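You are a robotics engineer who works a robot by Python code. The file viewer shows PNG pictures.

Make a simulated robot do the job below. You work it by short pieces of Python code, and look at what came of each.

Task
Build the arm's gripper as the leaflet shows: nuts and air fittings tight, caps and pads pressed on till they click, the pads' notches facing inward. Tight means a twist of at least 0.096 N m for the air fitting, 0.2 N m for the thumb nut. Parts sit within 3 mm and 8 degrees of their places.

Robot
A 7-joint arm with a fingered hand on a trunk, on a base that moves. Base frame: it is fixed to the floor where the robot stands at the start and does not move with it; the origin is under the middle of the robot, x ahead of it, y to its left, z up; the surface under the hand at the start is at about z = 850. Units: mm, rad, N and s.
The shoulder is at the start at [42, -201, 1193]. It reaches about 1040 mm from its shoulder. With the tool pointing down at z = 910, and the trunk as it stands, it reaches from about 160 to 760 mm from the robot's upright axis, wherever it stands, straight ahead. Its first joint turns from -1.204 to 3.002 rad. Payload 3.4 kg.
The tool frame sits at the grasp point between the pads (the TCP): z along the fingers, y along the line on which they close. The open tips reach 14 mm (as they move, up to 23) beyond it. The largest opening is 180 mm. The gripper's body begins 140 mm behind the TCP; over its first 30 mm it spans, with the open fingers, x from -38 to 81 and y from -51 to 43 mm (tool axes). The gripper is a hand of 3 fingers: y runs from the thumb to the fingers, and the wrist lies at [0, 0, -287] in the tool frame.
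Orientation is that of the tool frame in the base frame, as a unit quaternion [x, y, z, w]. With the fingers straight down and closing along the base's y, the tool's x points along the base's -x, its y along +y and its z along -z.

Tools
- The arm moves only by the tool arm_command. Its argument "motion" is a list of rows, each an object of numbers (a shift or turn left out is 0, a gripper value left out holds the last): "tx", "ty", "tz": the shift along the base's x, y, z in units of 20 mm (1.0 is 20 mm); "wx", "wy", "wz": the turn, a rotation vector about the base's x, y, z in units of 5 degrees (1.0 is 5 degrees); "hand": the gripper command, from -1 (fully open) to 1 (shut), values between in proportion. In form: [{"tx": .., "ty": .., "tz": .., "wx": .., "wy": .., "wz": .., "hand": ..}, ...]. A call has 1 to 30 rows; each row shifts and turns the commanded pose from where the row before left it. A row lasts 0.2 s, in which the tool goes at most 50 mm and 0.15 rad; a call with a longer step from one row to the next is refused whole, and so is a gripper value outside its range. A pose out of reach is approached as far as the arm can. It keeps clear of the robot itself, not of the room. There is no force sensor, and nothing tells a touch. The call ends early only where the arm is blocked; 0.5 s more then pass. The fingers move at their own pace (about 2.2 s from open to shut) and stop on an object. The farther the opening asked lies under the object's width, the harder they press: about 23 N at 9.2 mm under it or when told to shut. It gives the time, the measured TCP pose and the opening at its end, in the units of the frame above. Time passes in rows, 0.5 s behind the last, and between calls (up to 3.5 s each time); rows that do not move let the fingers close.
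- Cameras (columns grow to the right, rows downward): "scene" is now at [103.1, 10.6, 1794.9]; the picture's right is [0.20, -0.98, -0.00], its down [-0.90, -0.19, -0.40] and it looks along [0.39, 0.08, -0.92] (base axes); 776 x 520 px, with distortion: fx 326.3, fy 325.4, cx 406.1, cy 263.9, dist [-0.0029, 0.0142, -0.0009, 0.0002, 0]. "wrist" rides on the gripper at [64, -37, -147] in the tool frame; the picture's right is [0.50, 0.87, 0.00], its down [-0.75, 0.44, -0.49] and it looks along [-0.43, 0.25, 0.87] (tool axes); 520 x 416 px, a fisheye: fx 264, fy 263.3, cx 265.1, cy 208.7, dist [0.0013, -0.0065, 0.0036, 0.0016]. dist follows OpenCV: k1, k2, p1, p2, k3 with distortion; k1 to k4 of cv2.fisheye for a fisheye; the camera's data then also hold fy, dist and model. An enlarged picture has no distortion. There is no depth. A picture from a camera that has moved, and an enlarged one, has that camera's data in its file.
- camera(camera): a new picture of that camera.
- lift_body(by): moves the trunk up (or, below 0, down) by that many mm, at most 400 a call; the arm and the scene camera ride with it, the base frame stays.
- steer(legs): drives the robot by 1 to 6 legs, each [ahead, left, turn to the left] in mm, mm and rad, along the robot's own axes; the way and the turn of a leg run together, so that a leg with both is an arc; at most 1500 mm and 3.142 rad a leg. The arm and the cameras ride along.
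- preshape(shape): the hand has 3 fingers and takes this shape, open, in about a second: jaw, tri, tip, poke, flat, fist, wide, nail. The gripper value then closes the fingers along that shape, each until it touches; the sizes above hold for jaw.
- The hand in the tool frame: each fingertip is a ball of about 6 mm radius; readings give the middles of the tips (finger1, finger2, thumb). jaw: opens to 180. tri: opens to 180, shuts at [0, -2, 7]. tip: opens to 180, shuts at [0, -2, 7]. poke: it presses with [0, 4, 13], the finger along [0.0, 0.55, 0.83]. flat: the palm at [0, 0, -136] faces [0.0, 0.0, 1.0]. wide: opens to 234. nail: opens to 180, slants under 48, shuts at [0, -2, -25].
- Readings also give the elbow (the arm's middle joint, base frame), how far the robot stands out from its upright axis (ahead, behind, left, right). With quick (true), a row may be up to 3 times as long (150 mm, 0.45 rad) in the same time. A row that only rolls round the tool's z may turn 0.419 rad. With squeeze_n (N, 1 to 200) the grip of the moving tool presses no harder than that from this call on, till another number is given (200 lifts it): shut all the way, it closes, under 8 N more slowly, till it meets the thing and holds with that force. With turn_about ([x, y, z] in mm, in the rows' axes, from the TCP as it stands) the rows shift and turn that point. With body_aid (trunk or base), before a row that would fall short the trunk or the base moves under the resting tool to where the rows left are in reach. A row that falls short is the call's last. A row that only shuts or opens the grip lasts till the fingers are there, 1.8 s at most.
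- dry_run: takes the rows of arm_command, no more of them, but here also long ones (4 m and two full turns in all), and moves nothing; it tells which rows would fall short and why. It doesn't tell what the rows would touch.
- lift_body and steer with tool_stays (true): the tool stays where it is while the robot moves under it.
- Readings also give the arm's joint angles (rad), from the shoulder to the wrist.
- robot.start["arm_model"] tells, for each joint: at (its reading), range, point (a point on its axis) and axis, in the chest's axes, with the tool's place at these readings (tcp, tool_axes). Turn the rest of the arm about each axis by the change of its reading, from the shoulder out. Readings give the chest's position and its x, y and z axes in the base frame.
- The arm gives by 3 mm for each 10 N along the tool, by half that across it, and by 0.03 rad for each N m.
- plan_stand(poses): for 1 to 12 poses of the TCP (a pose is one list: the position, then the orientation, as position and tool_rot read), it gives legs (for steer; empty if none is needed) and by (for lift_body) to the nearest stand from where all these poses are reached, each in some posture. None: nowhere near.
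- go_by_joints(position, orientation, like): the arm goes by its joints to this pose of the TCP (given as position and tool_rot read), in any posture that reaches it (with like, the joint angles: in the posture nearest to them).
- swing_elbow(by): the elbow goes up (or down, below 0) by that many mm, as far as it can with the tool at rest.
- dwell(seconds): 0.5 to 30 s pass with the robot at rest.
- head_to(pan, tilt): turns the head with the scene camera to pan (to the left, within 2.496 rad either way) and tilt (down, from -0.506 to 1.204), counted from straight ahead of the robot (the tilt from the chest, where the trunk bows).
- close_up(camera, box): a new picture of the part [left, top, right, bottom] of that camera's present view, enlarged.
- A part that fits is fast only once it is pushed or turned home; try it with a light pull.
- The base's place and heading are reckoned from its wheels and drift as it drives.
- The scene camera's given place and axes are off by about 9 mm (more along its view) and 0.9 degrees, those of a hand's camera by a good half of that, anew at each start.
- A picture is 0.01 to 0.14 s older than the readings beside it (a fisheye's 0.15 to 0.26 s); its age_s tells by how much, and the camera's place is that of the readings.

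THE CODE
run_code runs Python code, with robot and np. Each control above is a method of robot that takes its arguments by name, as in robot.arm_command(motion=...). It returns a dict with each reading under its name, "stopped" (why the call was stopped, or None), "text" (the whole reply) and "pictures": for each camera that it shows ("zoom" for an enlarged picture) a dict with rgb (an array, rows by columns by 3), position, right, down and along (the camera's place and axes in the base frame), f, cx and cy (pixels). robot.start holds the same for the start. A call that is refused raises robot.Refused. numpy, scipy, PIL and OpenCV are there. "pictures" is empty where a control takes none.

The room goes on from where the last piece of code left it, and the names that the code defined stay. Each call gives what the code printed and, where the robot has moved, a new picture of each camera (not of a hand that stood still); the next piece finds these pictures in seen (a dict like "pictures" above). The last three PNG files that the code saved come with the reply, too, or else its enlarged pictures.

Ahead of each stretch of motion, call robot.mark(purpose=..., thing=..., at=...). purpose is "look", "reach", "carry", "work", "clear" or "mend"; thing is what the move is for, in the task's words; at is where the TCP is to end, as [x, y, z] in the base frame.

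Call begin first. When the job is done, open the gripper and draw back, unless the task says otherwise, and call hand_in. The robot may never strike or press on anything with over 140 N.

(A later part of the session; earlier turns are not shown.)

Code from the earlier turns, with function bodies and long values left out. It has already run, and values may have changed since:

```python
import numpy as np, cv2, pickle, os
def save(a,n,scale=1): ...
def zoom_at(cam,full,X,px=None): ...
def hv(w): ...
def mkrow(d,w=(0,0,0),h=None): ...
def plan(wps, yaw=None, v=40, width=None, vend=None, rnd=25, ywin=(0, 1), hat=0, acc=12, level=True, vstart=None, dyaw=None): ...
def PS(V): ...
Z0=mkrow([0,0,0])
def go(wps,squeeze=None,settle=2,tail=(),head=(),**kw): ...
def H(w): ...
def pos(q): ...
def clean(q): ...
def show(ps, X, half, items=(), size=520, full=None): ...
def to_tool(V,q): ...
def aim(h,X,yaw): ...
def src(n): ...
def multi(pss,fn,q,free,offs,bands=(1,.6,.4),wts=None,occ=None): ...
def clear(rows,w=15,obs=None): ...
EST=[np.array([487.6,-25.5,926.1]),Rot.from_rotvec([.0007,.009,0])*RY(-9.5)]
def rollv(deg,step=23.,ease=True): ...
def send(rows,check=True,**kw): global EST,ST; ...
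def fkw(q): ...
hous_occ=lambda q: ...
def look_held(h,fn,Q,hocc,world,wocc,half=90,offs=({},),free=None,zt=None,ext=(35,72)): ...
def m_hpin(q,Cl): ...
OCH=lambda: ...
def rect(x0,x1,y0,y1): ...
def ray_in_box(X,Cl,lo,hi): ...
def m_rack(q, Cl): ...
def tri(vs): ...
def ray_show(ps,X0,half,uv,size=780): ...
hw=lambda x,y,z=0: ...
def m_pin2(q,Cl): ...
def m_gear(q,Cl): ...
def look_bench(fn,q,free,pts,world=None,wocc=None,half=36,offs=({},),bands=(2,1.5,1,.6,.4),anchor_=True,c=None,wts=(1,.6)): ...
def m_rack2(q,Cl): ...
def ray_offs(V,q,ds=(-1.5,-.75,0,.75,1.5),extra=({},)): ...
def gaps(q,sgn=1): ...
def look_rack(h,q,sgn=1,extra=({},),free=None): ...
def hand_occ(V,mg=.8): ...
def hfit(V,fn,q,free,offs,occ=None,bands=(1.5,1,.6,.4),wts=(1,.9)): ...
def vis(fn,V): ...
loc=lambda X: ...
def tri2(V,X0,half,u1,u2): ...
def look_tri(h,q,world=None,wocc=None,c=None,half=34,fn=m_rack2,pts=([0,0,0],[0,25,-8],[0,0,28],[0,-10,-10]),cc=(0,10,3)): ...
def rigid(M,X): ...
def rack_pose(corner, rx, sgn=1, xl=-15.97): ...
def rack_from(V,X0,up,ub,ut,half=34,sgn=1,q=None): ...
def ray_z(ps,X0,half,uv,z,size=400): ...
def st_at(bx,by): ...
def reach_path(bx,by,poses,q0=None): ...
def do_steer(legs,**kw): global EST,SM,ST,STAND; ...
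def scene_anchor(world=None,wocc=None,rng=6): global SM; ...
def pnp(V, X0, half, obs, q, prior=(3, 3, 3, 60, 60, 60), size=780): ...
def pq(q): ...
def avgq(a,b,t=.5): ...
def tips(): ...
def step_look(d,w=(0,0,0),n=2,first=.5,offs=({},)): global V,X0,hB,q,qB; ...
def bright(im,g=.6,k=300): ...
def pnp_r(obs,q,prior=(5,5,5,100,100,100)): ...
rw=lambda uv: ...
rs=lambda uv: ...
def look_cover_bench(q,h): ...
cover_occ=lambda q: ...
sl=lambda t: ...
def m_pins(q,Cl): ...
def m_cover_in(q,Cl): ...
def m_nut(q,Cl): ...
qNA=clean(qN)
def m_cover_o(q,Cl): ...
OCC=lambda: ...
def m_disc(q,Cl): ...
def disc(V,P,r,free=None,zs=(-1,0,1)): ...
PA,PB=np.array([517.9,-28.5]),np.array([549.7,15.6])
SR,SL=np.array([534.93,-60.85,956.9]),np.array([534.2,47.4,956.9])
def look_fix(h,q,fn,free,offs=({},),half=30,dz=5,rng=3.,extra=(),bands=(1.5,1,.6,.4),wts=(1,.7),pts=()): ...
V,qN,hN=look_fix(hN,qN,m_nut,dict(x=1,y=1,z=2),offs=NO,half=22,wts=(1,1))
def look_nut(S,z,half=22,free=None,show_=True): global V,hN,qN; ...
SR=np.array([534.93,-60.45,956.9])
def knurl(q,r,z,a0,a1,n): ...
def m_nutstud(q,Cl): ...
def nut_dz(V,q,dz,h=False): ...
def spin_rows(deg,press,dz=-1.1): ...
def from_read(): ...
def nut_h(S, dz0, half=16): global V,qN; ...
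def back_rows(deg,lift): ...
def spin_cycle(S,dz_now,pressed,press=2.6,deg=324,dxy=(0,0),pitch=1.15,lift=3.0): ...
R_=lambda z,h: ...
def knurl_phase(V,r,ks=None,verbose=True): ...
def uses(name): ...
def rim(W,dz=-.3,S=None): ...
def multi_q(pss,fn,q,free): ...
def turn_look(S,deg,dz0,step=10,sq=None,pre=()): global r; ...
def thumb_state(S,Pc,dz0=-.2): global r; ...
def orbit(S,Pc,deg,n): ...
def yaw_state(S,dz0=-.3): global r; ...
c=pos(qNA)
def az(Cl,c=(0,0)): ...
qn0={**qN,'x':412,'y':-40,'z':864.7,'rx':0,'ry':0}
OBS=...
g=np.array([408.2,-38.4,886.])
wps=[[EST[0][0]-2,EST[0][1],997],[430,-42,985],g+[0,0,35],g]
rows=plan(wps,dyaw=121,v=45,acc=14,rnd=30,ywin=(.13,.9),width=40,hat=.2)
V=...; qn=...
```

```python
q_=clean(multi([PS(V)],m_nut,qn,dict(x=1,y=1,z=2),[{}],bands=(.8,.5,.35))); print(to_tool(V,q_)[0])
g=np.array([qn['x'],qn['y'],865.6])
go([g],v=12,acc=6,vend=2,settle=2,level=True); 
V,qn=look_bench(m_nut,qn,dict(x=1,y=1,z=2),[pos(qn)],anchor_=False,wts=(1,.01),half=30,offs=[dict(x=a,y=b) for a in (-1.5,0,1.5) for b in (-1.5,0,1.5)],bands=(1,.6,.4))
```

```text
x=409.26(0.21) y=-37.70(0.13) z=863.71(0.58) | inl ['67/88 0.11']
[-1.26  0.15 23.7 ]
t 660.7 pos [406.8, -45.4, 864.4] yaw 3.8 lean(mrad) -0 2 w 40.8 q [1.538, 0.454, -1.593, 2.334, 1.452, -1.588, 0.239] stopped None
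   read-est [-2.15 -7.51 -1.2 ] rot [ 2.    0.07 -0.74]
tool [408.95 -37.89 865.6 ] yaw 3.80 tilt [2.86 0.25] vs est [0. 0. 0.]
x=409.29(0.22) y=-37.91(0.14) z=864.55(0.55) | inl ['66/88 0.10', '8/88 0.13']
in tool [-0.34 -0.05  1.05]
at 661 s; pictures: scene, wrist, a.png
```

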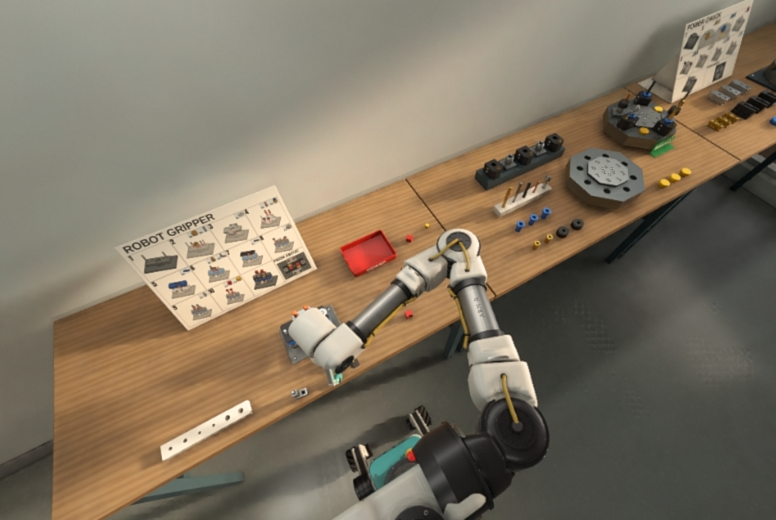

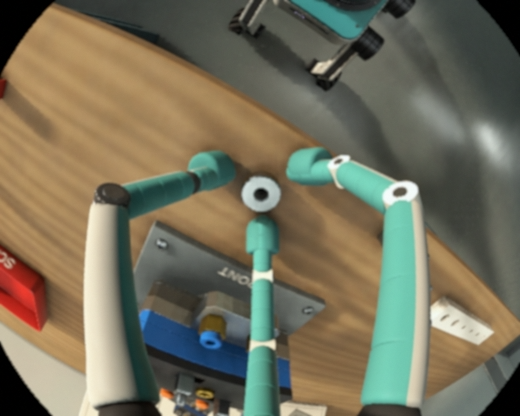

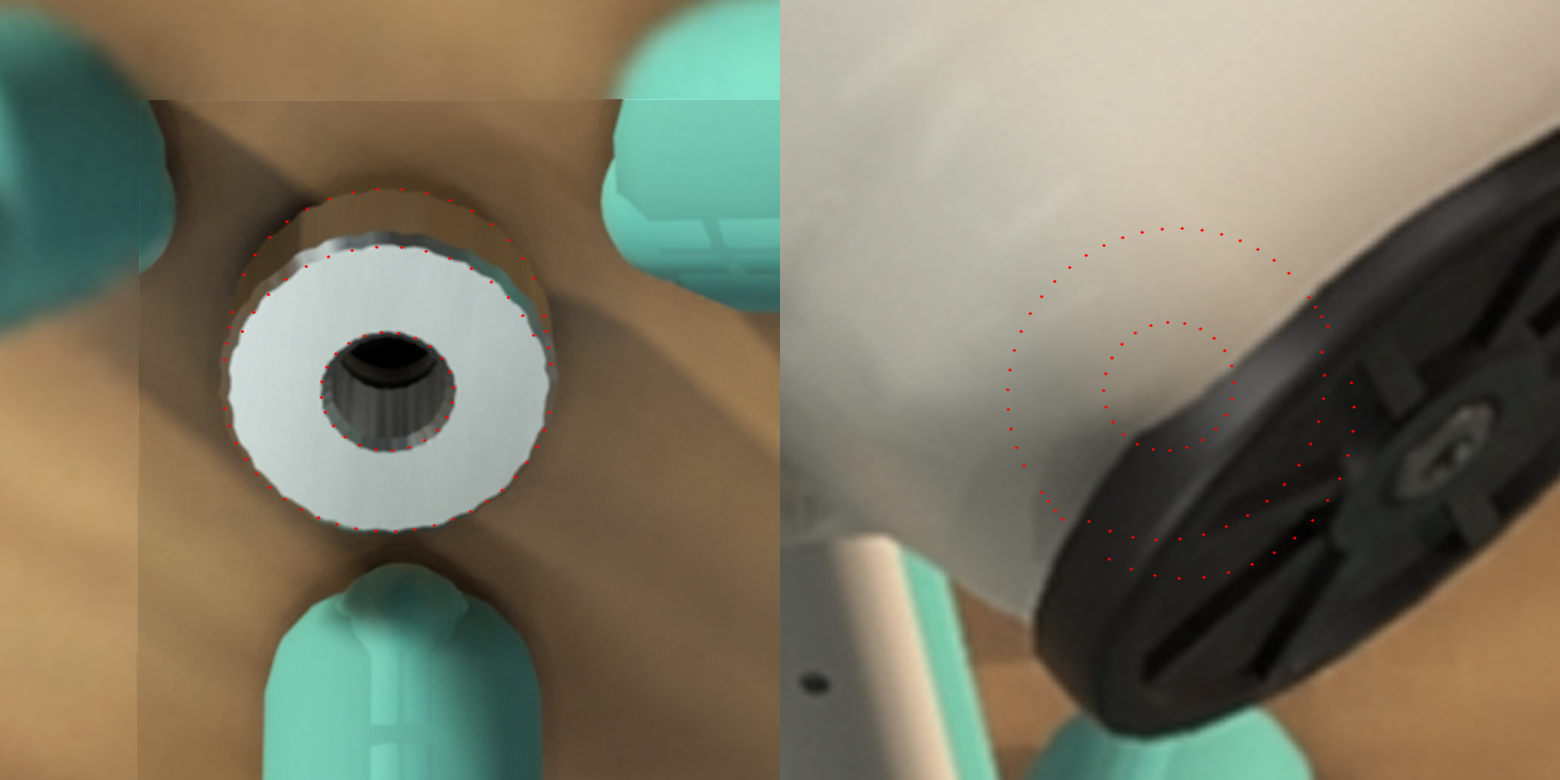

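```python
send([mkrow([.2,0,-.3],h=hv(28)),H(0)],squeeze_n=10); tips()
robot.mark(purpose='carry',thing='thumb nut',at=[float(SL[0]),float(SL[1]),961.])
send([mkrow([0,0,3]),mkrow([0,0,7]),mkrow([0,0,8]),Z0]); tips()
V,qn=look_bench(m_nut,{**qn,'z':qn['z']+18},dict(x=1,y=1,z=2,rx=1,ry=1),[pos(qn)+[0,0,18]],anchor_=False,wts=(1,.01),half=30,offs=[dict(x=a,y=b) for a in (-1.5,0,1.5) for b in (-1.5,0,1.5)],bands=(1,.6,.4)); hN=to_tool(V,qn); print(hN)
```

```text
t 661.8 pos [408.4, -46.1, 864.0] yaw 3.8 lean(mrad) 0 0 w 24.2 q [1.539, 0.45, -1.593, 2.33, 1.452, -1.592, 0.239] stopped None
   read-est [-0.75 -8.21 -1.3 ] rot [-2.86 -0.25 -0.22]
w 24.2 r [19.03 18.15 18.3 ] az [ 29.26 148.06 -91.25] z [6.9 6.3 7.5] [2.793, -3.142]
t 663.0 pos [407.2, -45.5, 880.1] yaw 3.8 lean(mrad) -0 2 w 23.0 q [1.564, 0.45, -1.562, 2.337, 1.497, -1.606, 0.246] stopped None
   read-est [-1.95 -7.61 -3.2 ] rot [-0.86 -0.18 -0.22]
w 23.0 r [17.53 15.85 16.1 ] az [ 30.52 150.52 -90.  ] z [7.1 6.2 6.2] [2.793, -3.142]
tool [409.15 -37.89 883.3 ] yaw 3.78 tilt [ 1.71 -0.28] vs est [0. 0. 0.]
x=408.87(0.27) y=-36.81(0.20) z=882.96(0.70) rx=0.04(1.00) ry=-0.01(1.00) | inl ['44/88 0.10', '5/88 0.09']
in tool [0.21 1.1  0.34]
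(array([0.21, 1.1 , 0.34]), array([[-1.  , -0.06, -0.  ],
       [-0.06,  1.  ,  0.  ],
       [ 0.  ,  0.  , -1.  ]]))
at 663 s; pictures: scene, wrist, a.png
```

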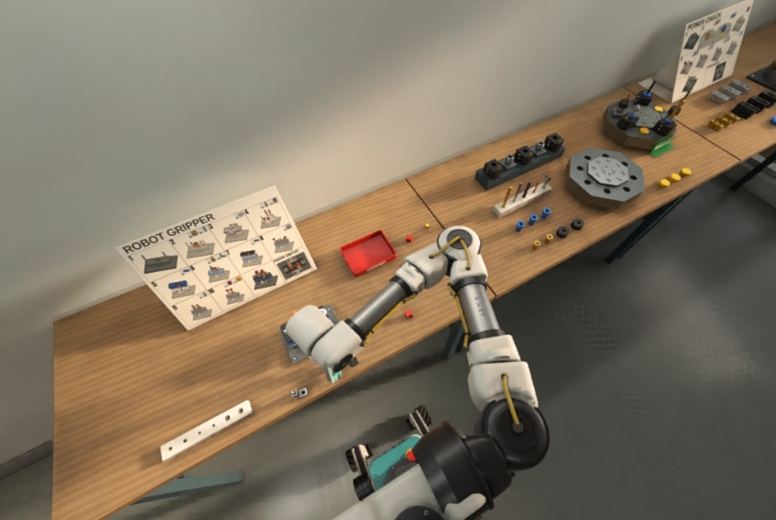

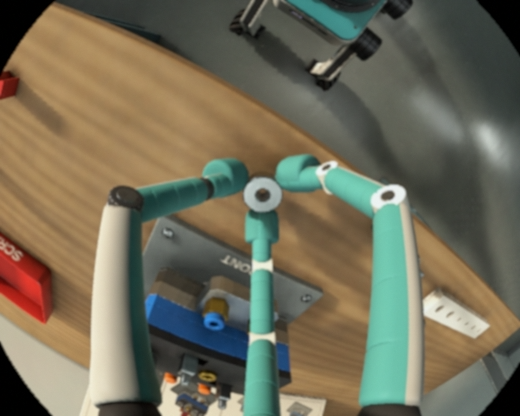

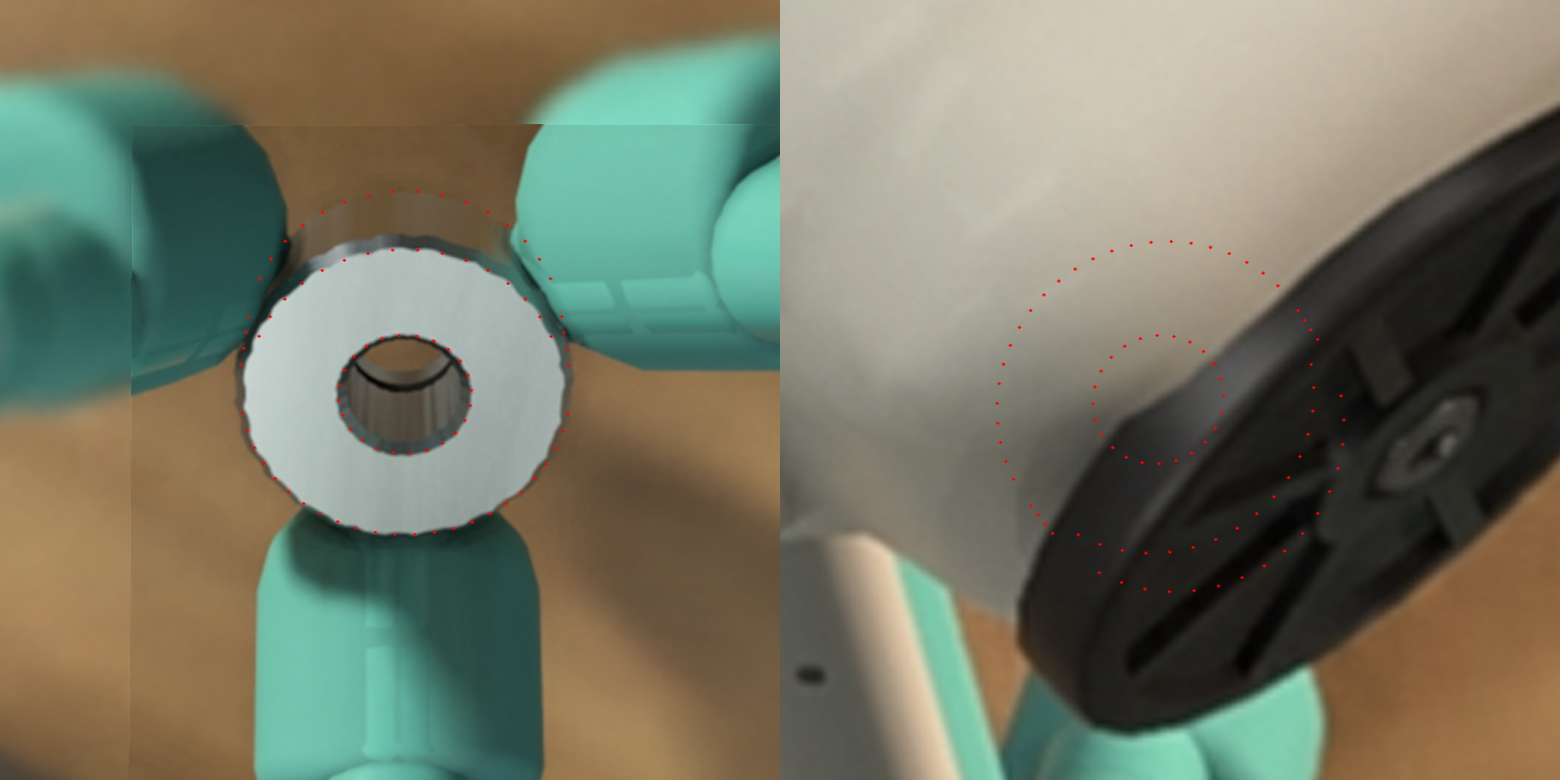

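```python
from_read()
g=aim(hN,[SL[0],SL[1],976.],4.)
wps=[[415,-30,975],[500,35,1000],g+[0,0,12],g]
rows=plan(wps,yaw=4,v=42,acc=12,rnd=40,vend=3); print(len(rows),clear(rows,23))
send(rows+[Z0]*3); from_read()
V,qn,hN=look_fix(hN,qn,m_nut,dict(x=1,y=1,z=1.5,rx=40,ry=40),offs=[dict(x=a,y=b) for a in (-1,0,1) for b in (-1,0,1)],half=25,rng=6,bands=(1,.6,.4))
print(pos(qn)-SL)
```

```text
10 {'studL': 10, 'nutR': 56, 'pinA': 35, 'pinB': 4, 'sensL': 40, 'sensR': 56, 'fitA': 24, 'fitB': 24, 'cov1': 44, 'cov2': 18, 'cov3': 18, 'fingA': 93, 'fingAb': 80, 'bench': 20}
t 665.7 pos [534.4, 37.4, 975.4] yaw 4.2 lean(mrad) -0 2 w 23.2 q [1.698, 0.195, -1.44, 1.792, 1.653, -1.696, -0.044] stopped None
   read-est [-0.09 -8.92 -0.94] rot [2.   0.07 4.23]
prealign [-0.3 -0.3  0.7] 3.21
prealign [-0.15  0.2   0.  ] 2.27
 inl ['134/167 0.06', '144/239 0.10'] x [-0.11  0.11  0.27 -0.61 -0.36 -1.19] sd [0.19 0.28 0.13 1.04 0.97 0.72] scene [ 0.01 -0.04 -0.04 -0.03 -0.02  0.02]
tool [535.04  45.04 976.97] yaw 4.23 tilt [ 1.41 -0.66] vs est [-0.46 -0.16  0.97]
x=534.54(0.21) y=46.19(0.13) z=976.47(0.50) rx=20.84(15.10) ry=9.24(12.21) | inl ['48/88 0.08', '32/88 0.09']
in tool [0.42 1.18 0.5 ]
[ 0.34 -1.21 19.57]
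at 666 s; pictures: scene, wrist, a.png
```

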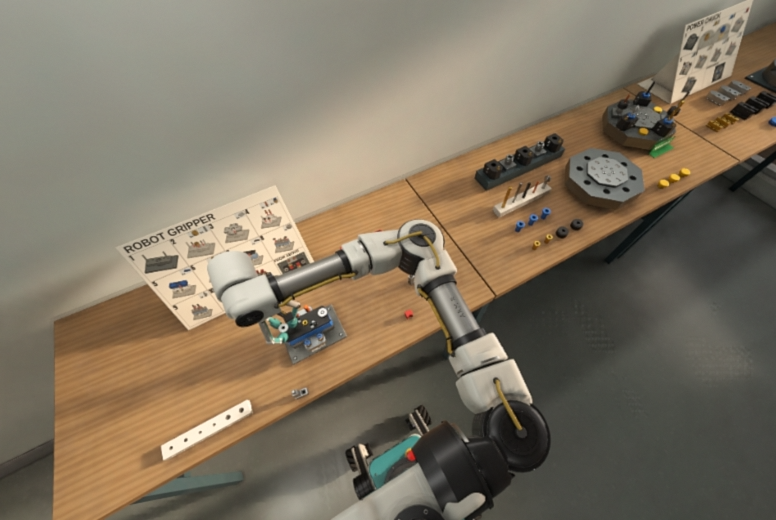

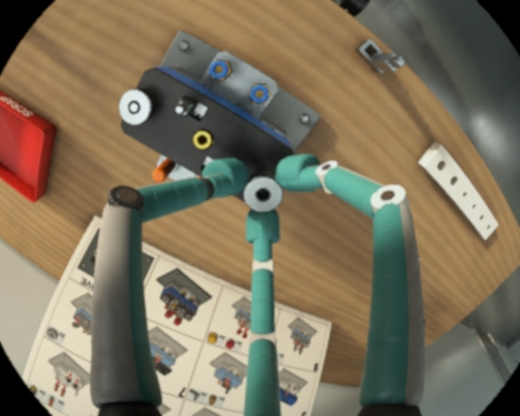

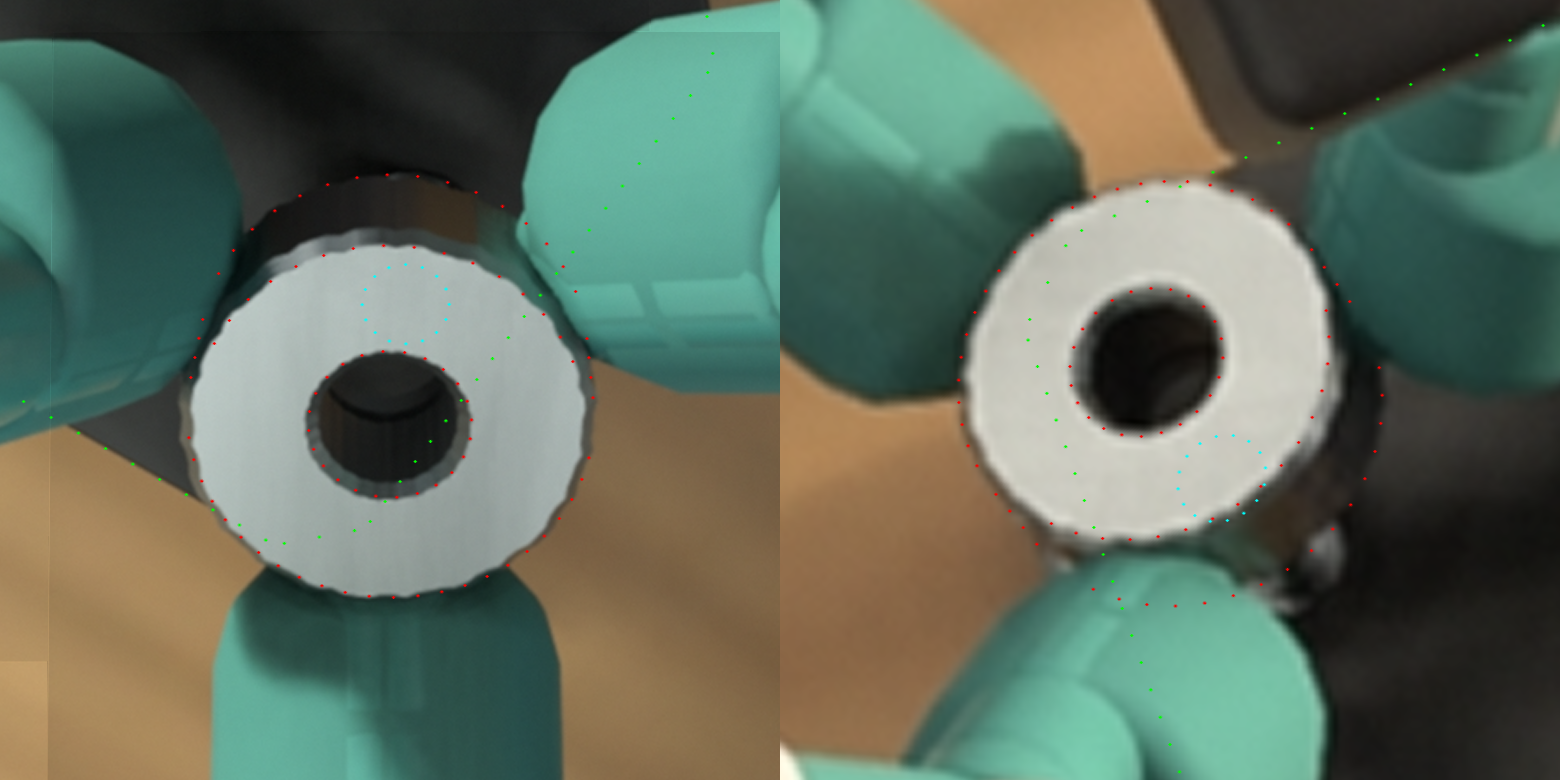

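```python
send([mkrow([-.3,.9,-1.5]),mkrow([0,.3,-2.5]),mkrow([0,0,-2.5]),mkrow([0,0,-2.5]),mkrow([0,0,-2]),Z0,Z0])
V,qn,hN=look_fix(hN,qn,m_nut,dict(x=1,y=1,z=1.5,rx=40,ry=40),offs=[dict(x=a,y=b) for a in (-1,0,1) for b in (-1,0,1)],half=25,bands=(1,.6,.4))
print(pos(qn)-SL)
```

```text
t 667.2 pos [533.5, 40.0, 964.5] yaw 4.2 lean(mrad) -0 2 w 23.8 q [1.684, 0.194, -1.45, 1.794, 1.634, -1.686, -0.04] stopped None
   read-est [-1.24 -6.24 -1.47] rot [0.59 0.73 0.23]
prealign [-0.15  0.9   0.  ] 2.29
 inl ['137/177 0.07', '151/238 0.10'] x [-0.38  0.11  0.44 -0.61 -0.91 -0.57] sd [0.19 0.26 0.12 0.99 0.99 0.73] scene [-0.06  0.05 -0.07 -0.03 -0.03  0.  ]
tool [534.38  47.13 966.44] yaw 4.20 tilt [ 2.25 -1.18] vs est [-0.37  0.89  0.47]
x=533.75(0.21) y=47.84(0.13) z=967.24(0.47) rx=4.17(14.56) ry=-9.02(14.56) | inl ['47/88 0.07', '35/88 0.10']
in tool [ 0.57  0.76 -0.79]
[-0.45  0.44 10.34]
at 667 s; pictures: scene, wrist, a.png
```

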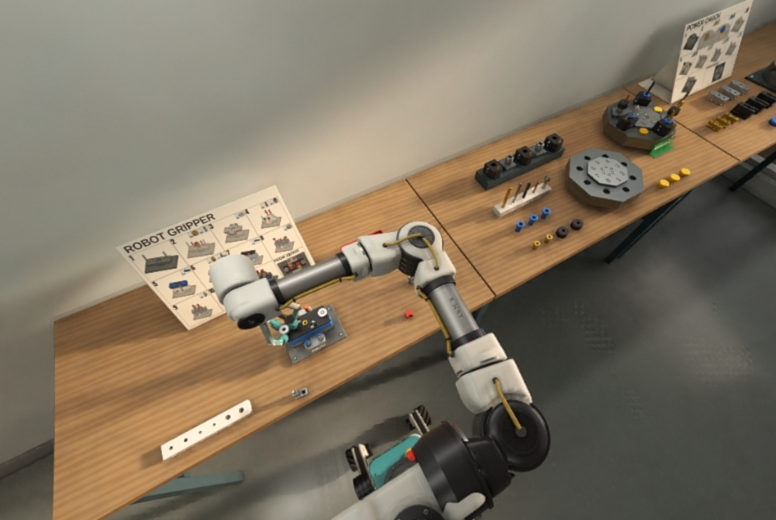

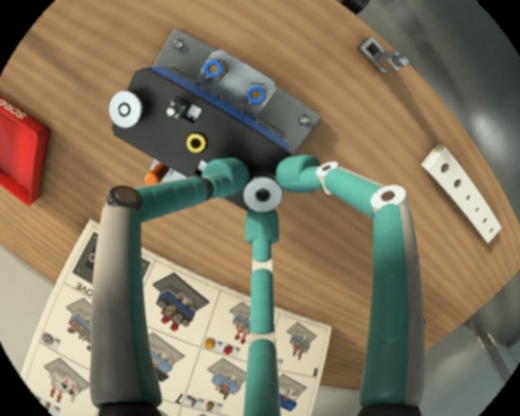

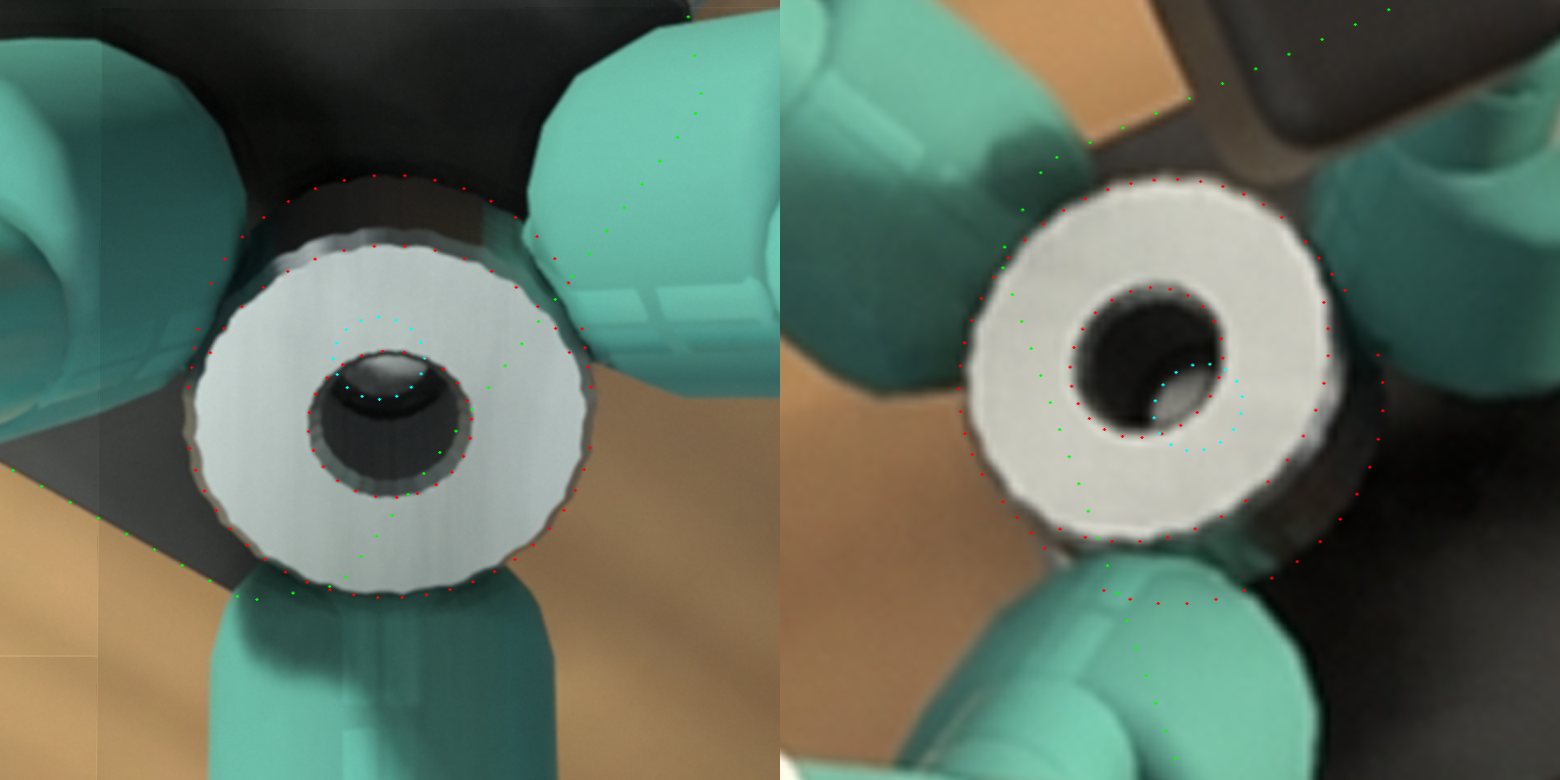

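```python
send([mkrow([.3,-.2,-2]),mkrow([0,0,-2]),mkrow([0,0,-1.5]),mkrow([0,0,-.7]),Z0,Z0])
r=nut_h(SL,4.9); knurl_phase(V,r)
```

```text
t 668.5 pos [534.7, 39.2, 959.1] yaw 4.2 lean(mrad) -0 4 w 24.5 q [1.676, 0.192, -1.457, 1.792, 1.627, -1.681, -0.044] stopped None
   read-est [ 0.02 -7.73 -1.14] rot [1.75 1.32 0.75]
prealign [-0.5  0.2  0.7] 2.4
 inl ['139/177 0.07', '141/251 0.10'] x [-0.42  0.19  0.46 -0.06 -0.68 -1.04] sd [0.18 0.25 0.12 0.99 0.96 0.7 ] scene [ 0.1  -0.09 -0.01 -0.01 -0.01 -0.02]
x=534.04(0.06) y=47.59(0.05) dz=4.76(0.19) | inl ['67/96 0.08']
tool [535.03  47.31 960.9 ] yaw 4.19 tilt [ 1.63 -0.48] off axis [ 0.99 -0.28] nut top in tool -0.75 dz 4.76
w 24.5 r [16.92 15.3  16.1 ] az [ 28.99 148.91 -90.  ] z [7.1 5.6 6.2] [2.967, -2.793]
knurl 228 {24: (0.088, 7.93)}
at 669 s; pictures: scene, wrist, a.png
```

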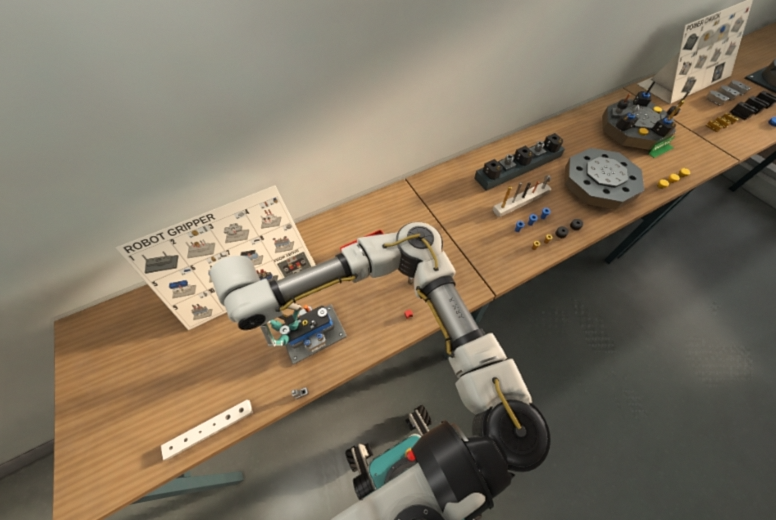

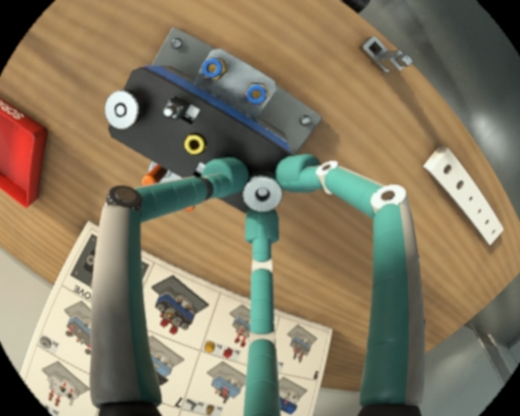

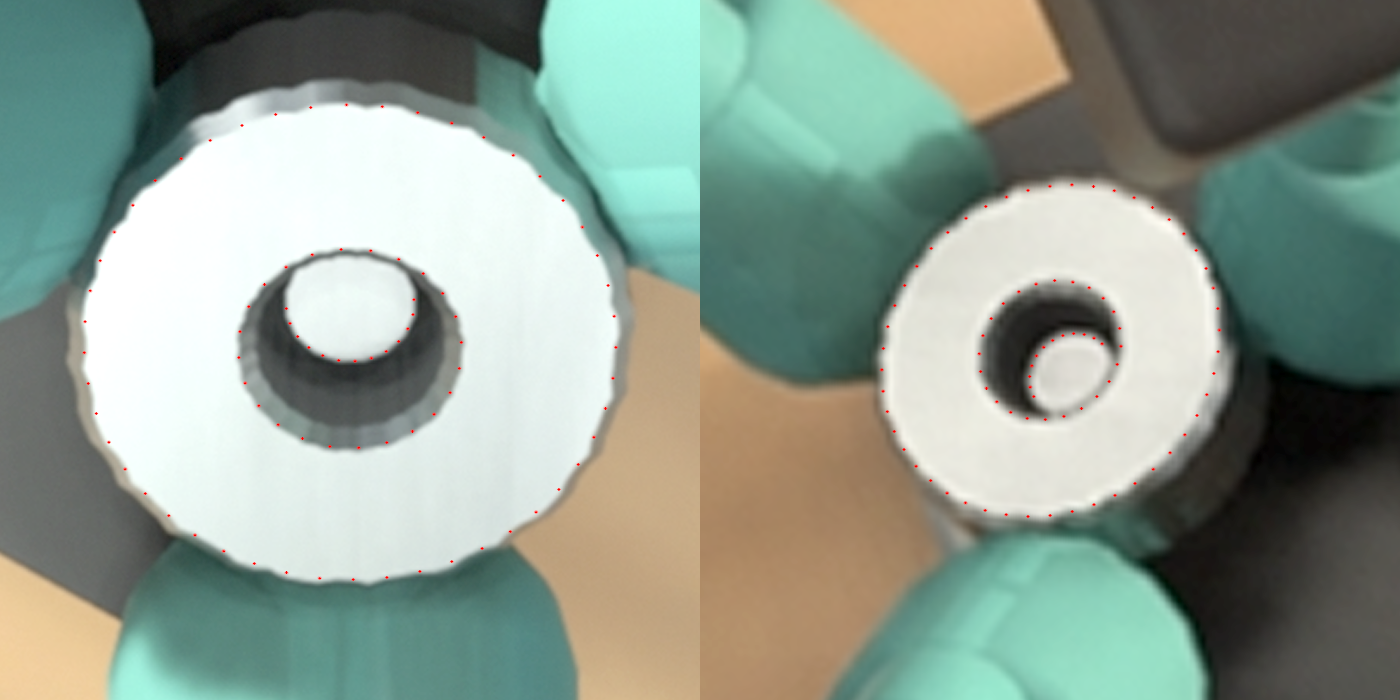

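```python
robot.mark(purpose='work',thing='thumb nut',at=[float(SL[0]),float(SL[1]),960.3])
rows=rollv(76,step=16)
rows[0].update(tx=-.4/20,ty=.1/20,tz=-.3/20); rows[2].update(tx=-.3/20,tz=-.3/20)
print(clear(rows,23))
send(rows+[Z0]); r=nut_h(SL,4.6); knurl_phase(V,r)
```

```text
{'studL': 5, 'nutR': 49, 'pinA': 24, 'pinB': -1, 'sensL': 23, 'sensR': 43, 'fitA': 53, 'fitB': 33, 'cov1': 34, 'cov2': 3, 'cov3': 2, 'fingA': 121, 'fingAb': 137, 'bench': 94}
t 670.3 pos [532.0, 40.3, 960.2] yaw -71.9 lean(mrad) 2 -4 w 24.1 q [1.719, 0.195, -1.496, 1.798, 1.656, -1.646, 1.292] stopped None
   read-est [-2.33 -7.11 -0.1 ] rot [-3.89 -0.37 -0.88]
prealign [ 2.3 -1.2  0. ] 1.85
 inl ['71/106 0.10', '157/247 0.10'] x [ 0.11 -0.08 -0.51  0.34  0.12  0.02] sd [0.25 0.2  0.21 1.   1.24 1.05] scene [ 0.02  0.15 -0.   -0.01 -0.   -0.04]
x=535.50(0.05) y=47.43(0.06) dz=4.46(0.20) | inl ['66/96 0.09']
tool [535.49  46.88 960.27] yaw -71.92 tilt [-4.72 -3.53] off axis [-0.01 -0.55] nut top in tool -1.10 dz 4.46
w 24.1 r [16.22 15.94 16.1 ] az [ 33.69 150.7  -90.  ] z [6.3 6.4 6.2] [1.745, -4.189]
knurl 230 {24: (0.085, 9.91)}
at 670 s; pictures: scene, wrist, a.png
```

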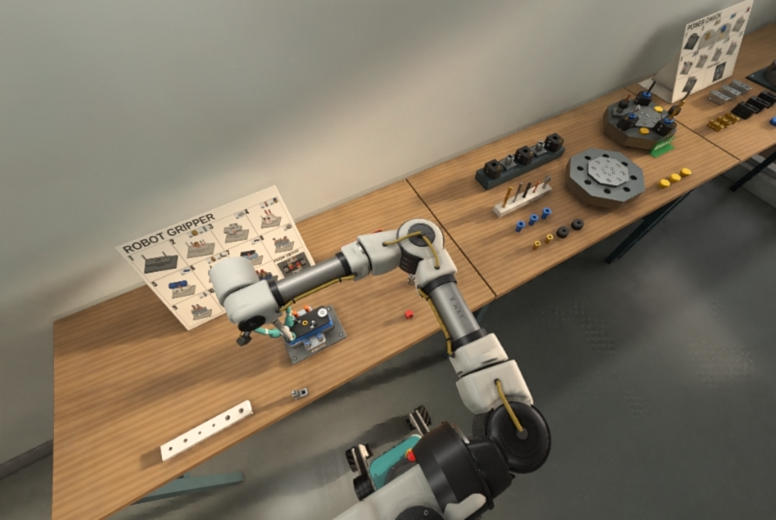

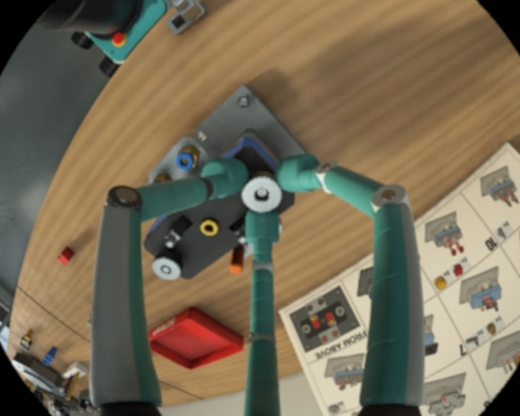

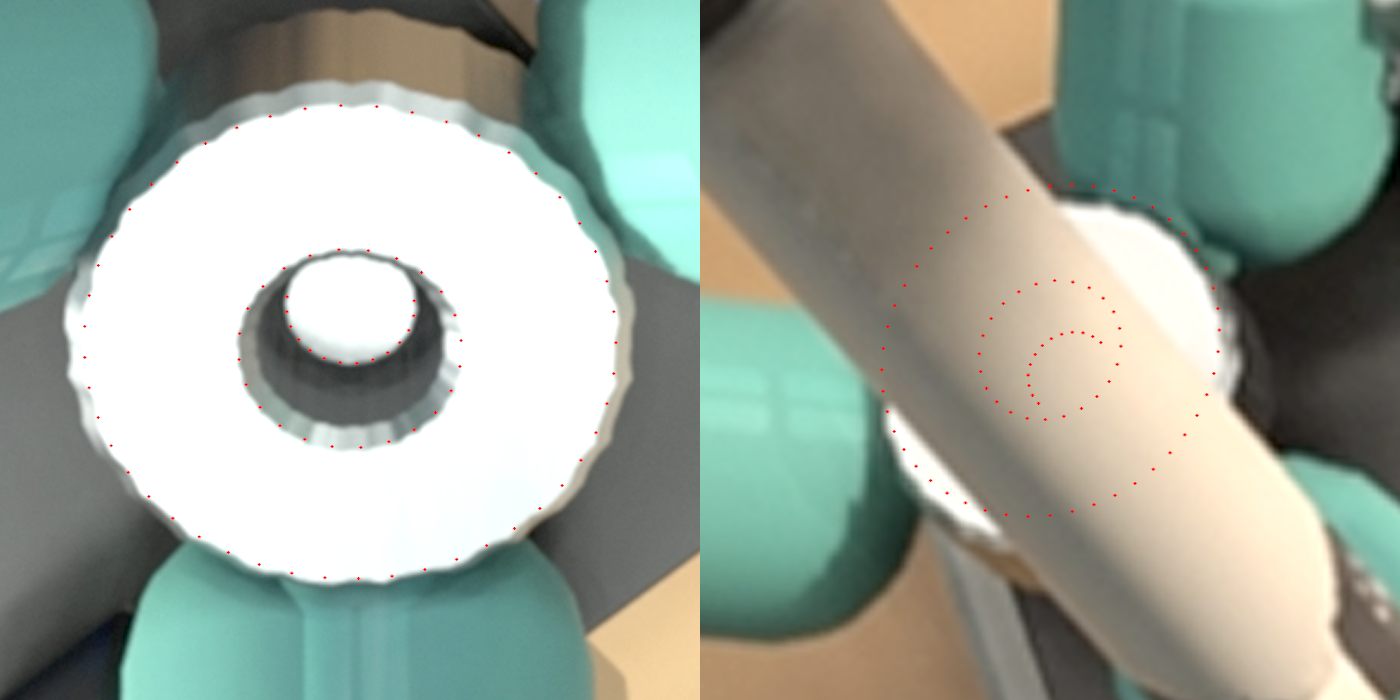

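```python
robot.mark(purpose='work',thing='thumb nut',at=[float(SL[0]),float(SL[1]),973.])
rb=rollv(-(232-4-10-16-12),step=23.5,ease=False)
rows=[H(32),mkrow([0,.3,5]),mkrow([0,.2,8],[0,0,np.radians(4)]),mkrow([0,0,5.1],[0,0,np.radians(10)]),mkrow([0,0,0],[0,0,np.radians(16)],h=hv(11))]+rb+[mkrow([0,0,0],[0,0,np.radians(12)]),Z0]
send(rows,squeeze_n=200); r=nut_h(SL,4.5); knurl_phase(V,r)
```

```text
Traceback (most recent call last):
  File "code374", line 4, in <module>
    send(rows,squeeze_n=200); r=nut_h(SL,4.5); knurl_phase(V,r)
    ~~~~^^^^^^^^^^^^^^^^^^^^
  File "code218", line 10, in send
    r=robot.arm_command(motion=part,**kw); ST=strip(r); LOG.append(ST); brief(r)
Refused: row 4 steps farther than a row can; nothing moved
at 670 s; pictures: scene, wrist
```

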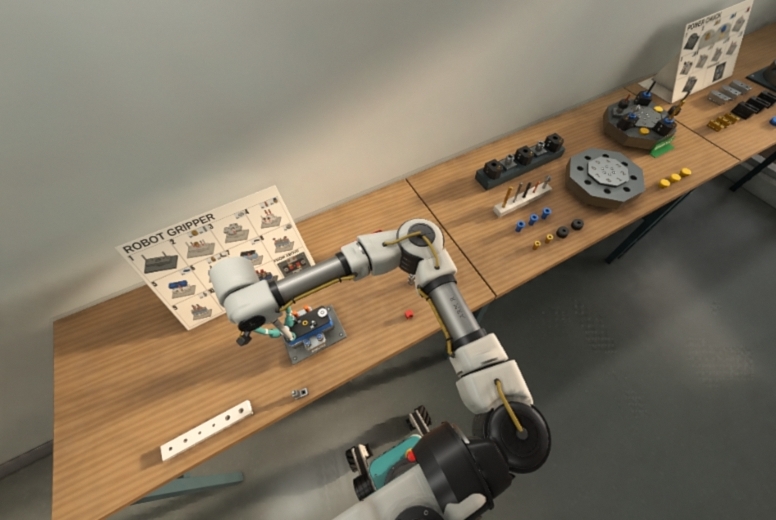

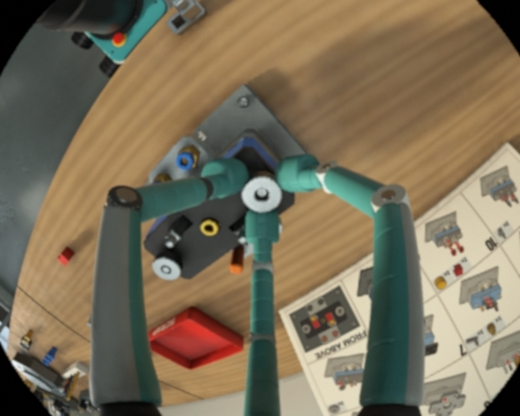

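```python
rb=rollv(-(232-4-8-16-12),step=23.5,ease=False)
rows=[H(32),mkrow([0,.3,5]),mkrow([0,.2,8],[0,0,np.radians(4)]),mkrow([0,0,5.1],[0,0,np.radians(8)]),mkrow([0,0,0],[0,0,np.radians(16)],h=hv(11))]+rb+[mkrow([0,0,0],[0,0,np.radians(12)]),Z0]
send(rows); r=nut_h(SL,4.5); knurl_phase(V,r)
```

```text
t 674.6 pos [532.7, 39.3, 977.4] yaw 160.1 lean(mrad) -8 1 w 10.9 q [1.644, 0.18, -1.375, 1.782, 1.616, -1.763, -2.761] stopped None
   read-est [-2.79 -8.08 -0.97] rot [ 1.26  1.98 -0.05]
prealign [ 0.9   0.55 -0.7 ] 2.31
 inl ['162/215 0.08', '157/239 0.10'] x [ 0.29 -0.24  0.11 -0.61  0.17 -1.85] sd [0.16 0.22 0.14 0.86 0.77 0.64] scene [-0.03 -0.11 -0.03 -0.02 -0.02 -0.02]
x=533.98(0.08) y=47.33(0.07) dz=4.91(0.24) | inl ['39/96 0.10']
tool [534.94  47.46 977.43] yaw 160.04 tilt [-1.12  7.75] off axis [0.96 0.14] nut top in tool 15.62 dz 4.91
w 10.9 r [11.27 11.41 12.21] az [ 31.57 151.19 -87.18] z [6.8 7.3 7.2] [5.76, -0.175]
knurl 122 {24: (0.042, 10.06)}
at 675 s; pictures: scene, wrist, a.png
```

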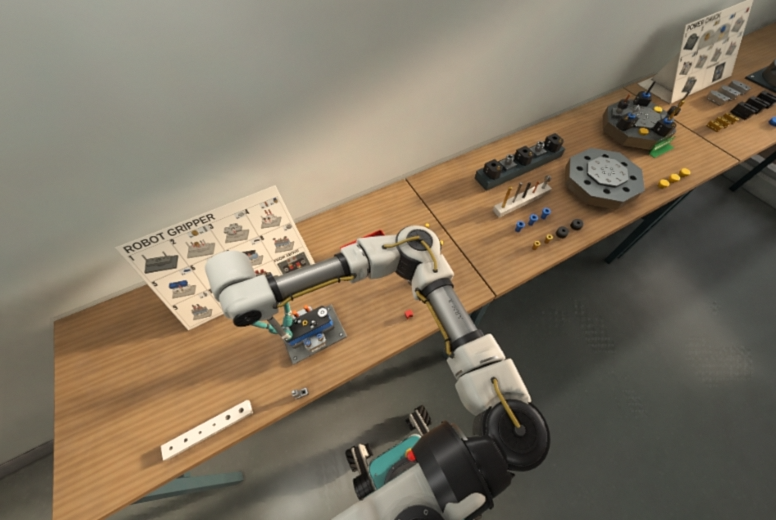

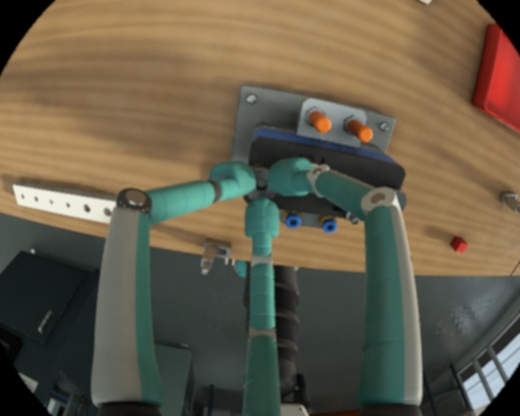

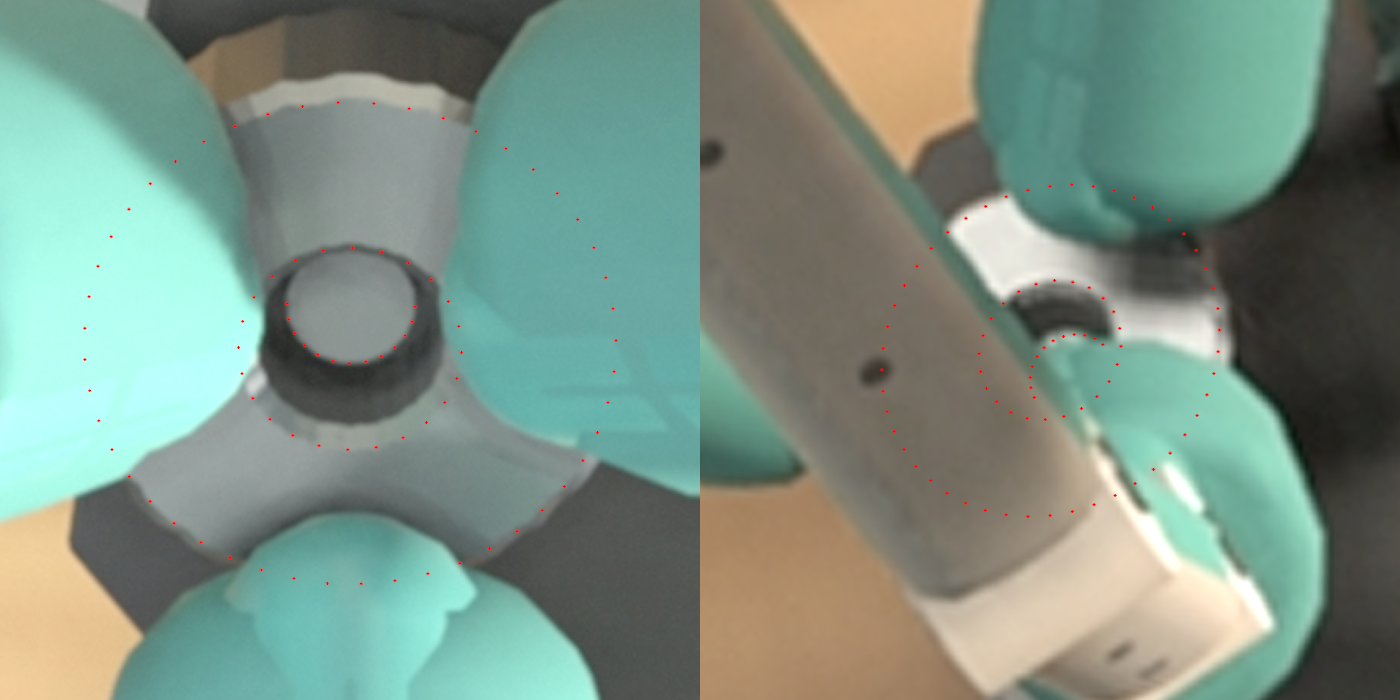

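```python
rows=spin_rows(324,4.7,-1.05); rows[0]['tx']=-.6/20
send(rows+[Z0]); r=nut_h(SL,3.5); knurl_phase(V,r)
```

```text
t 679.2 pos [533.6, 38.6, 974.7] yaw -163.3 lean(mrad) -2 2 w 10.8 q [1.758, 0.194, -1.508, 1.785, 1.696, -1.628, 2.878] stopped None
   read-est [-0.74 -8.86  3.02] rot [ 7.2  -3.32 11.25]
prealign [0.2  1.95 0.  ] 2.21
 inl ['159/185 0.09', '171/260 0.11'] x [-0.25 -0.69 -0.26  2.27 -0.46  0.99] sd [0.22 0.17 0.14 0.7  0.92 0.69] scene [-0.07  0.1  -0.02 -0.03 -0.01  0.01]
x=534.21(0.07) y=47.35(0.06) dz=3.92(0.22) | inl ['38/96 0.06']
tool [534.77  47.95 974.9 ] yaw -163.35 tilt [3.23 0.09] off axis [0.56 0.6 ] nut top in tool 14.08 dz 3.92
w 10.8 r [11.27 12.12 12.21] az [ 31.57 155.13 -87.18] z [6.8 6.8 7.2] [0.175, -5.76]
knurl 119 {24: (0.063, 11.36)}
at 679 s; pictures: scene, wrist, a.png
```

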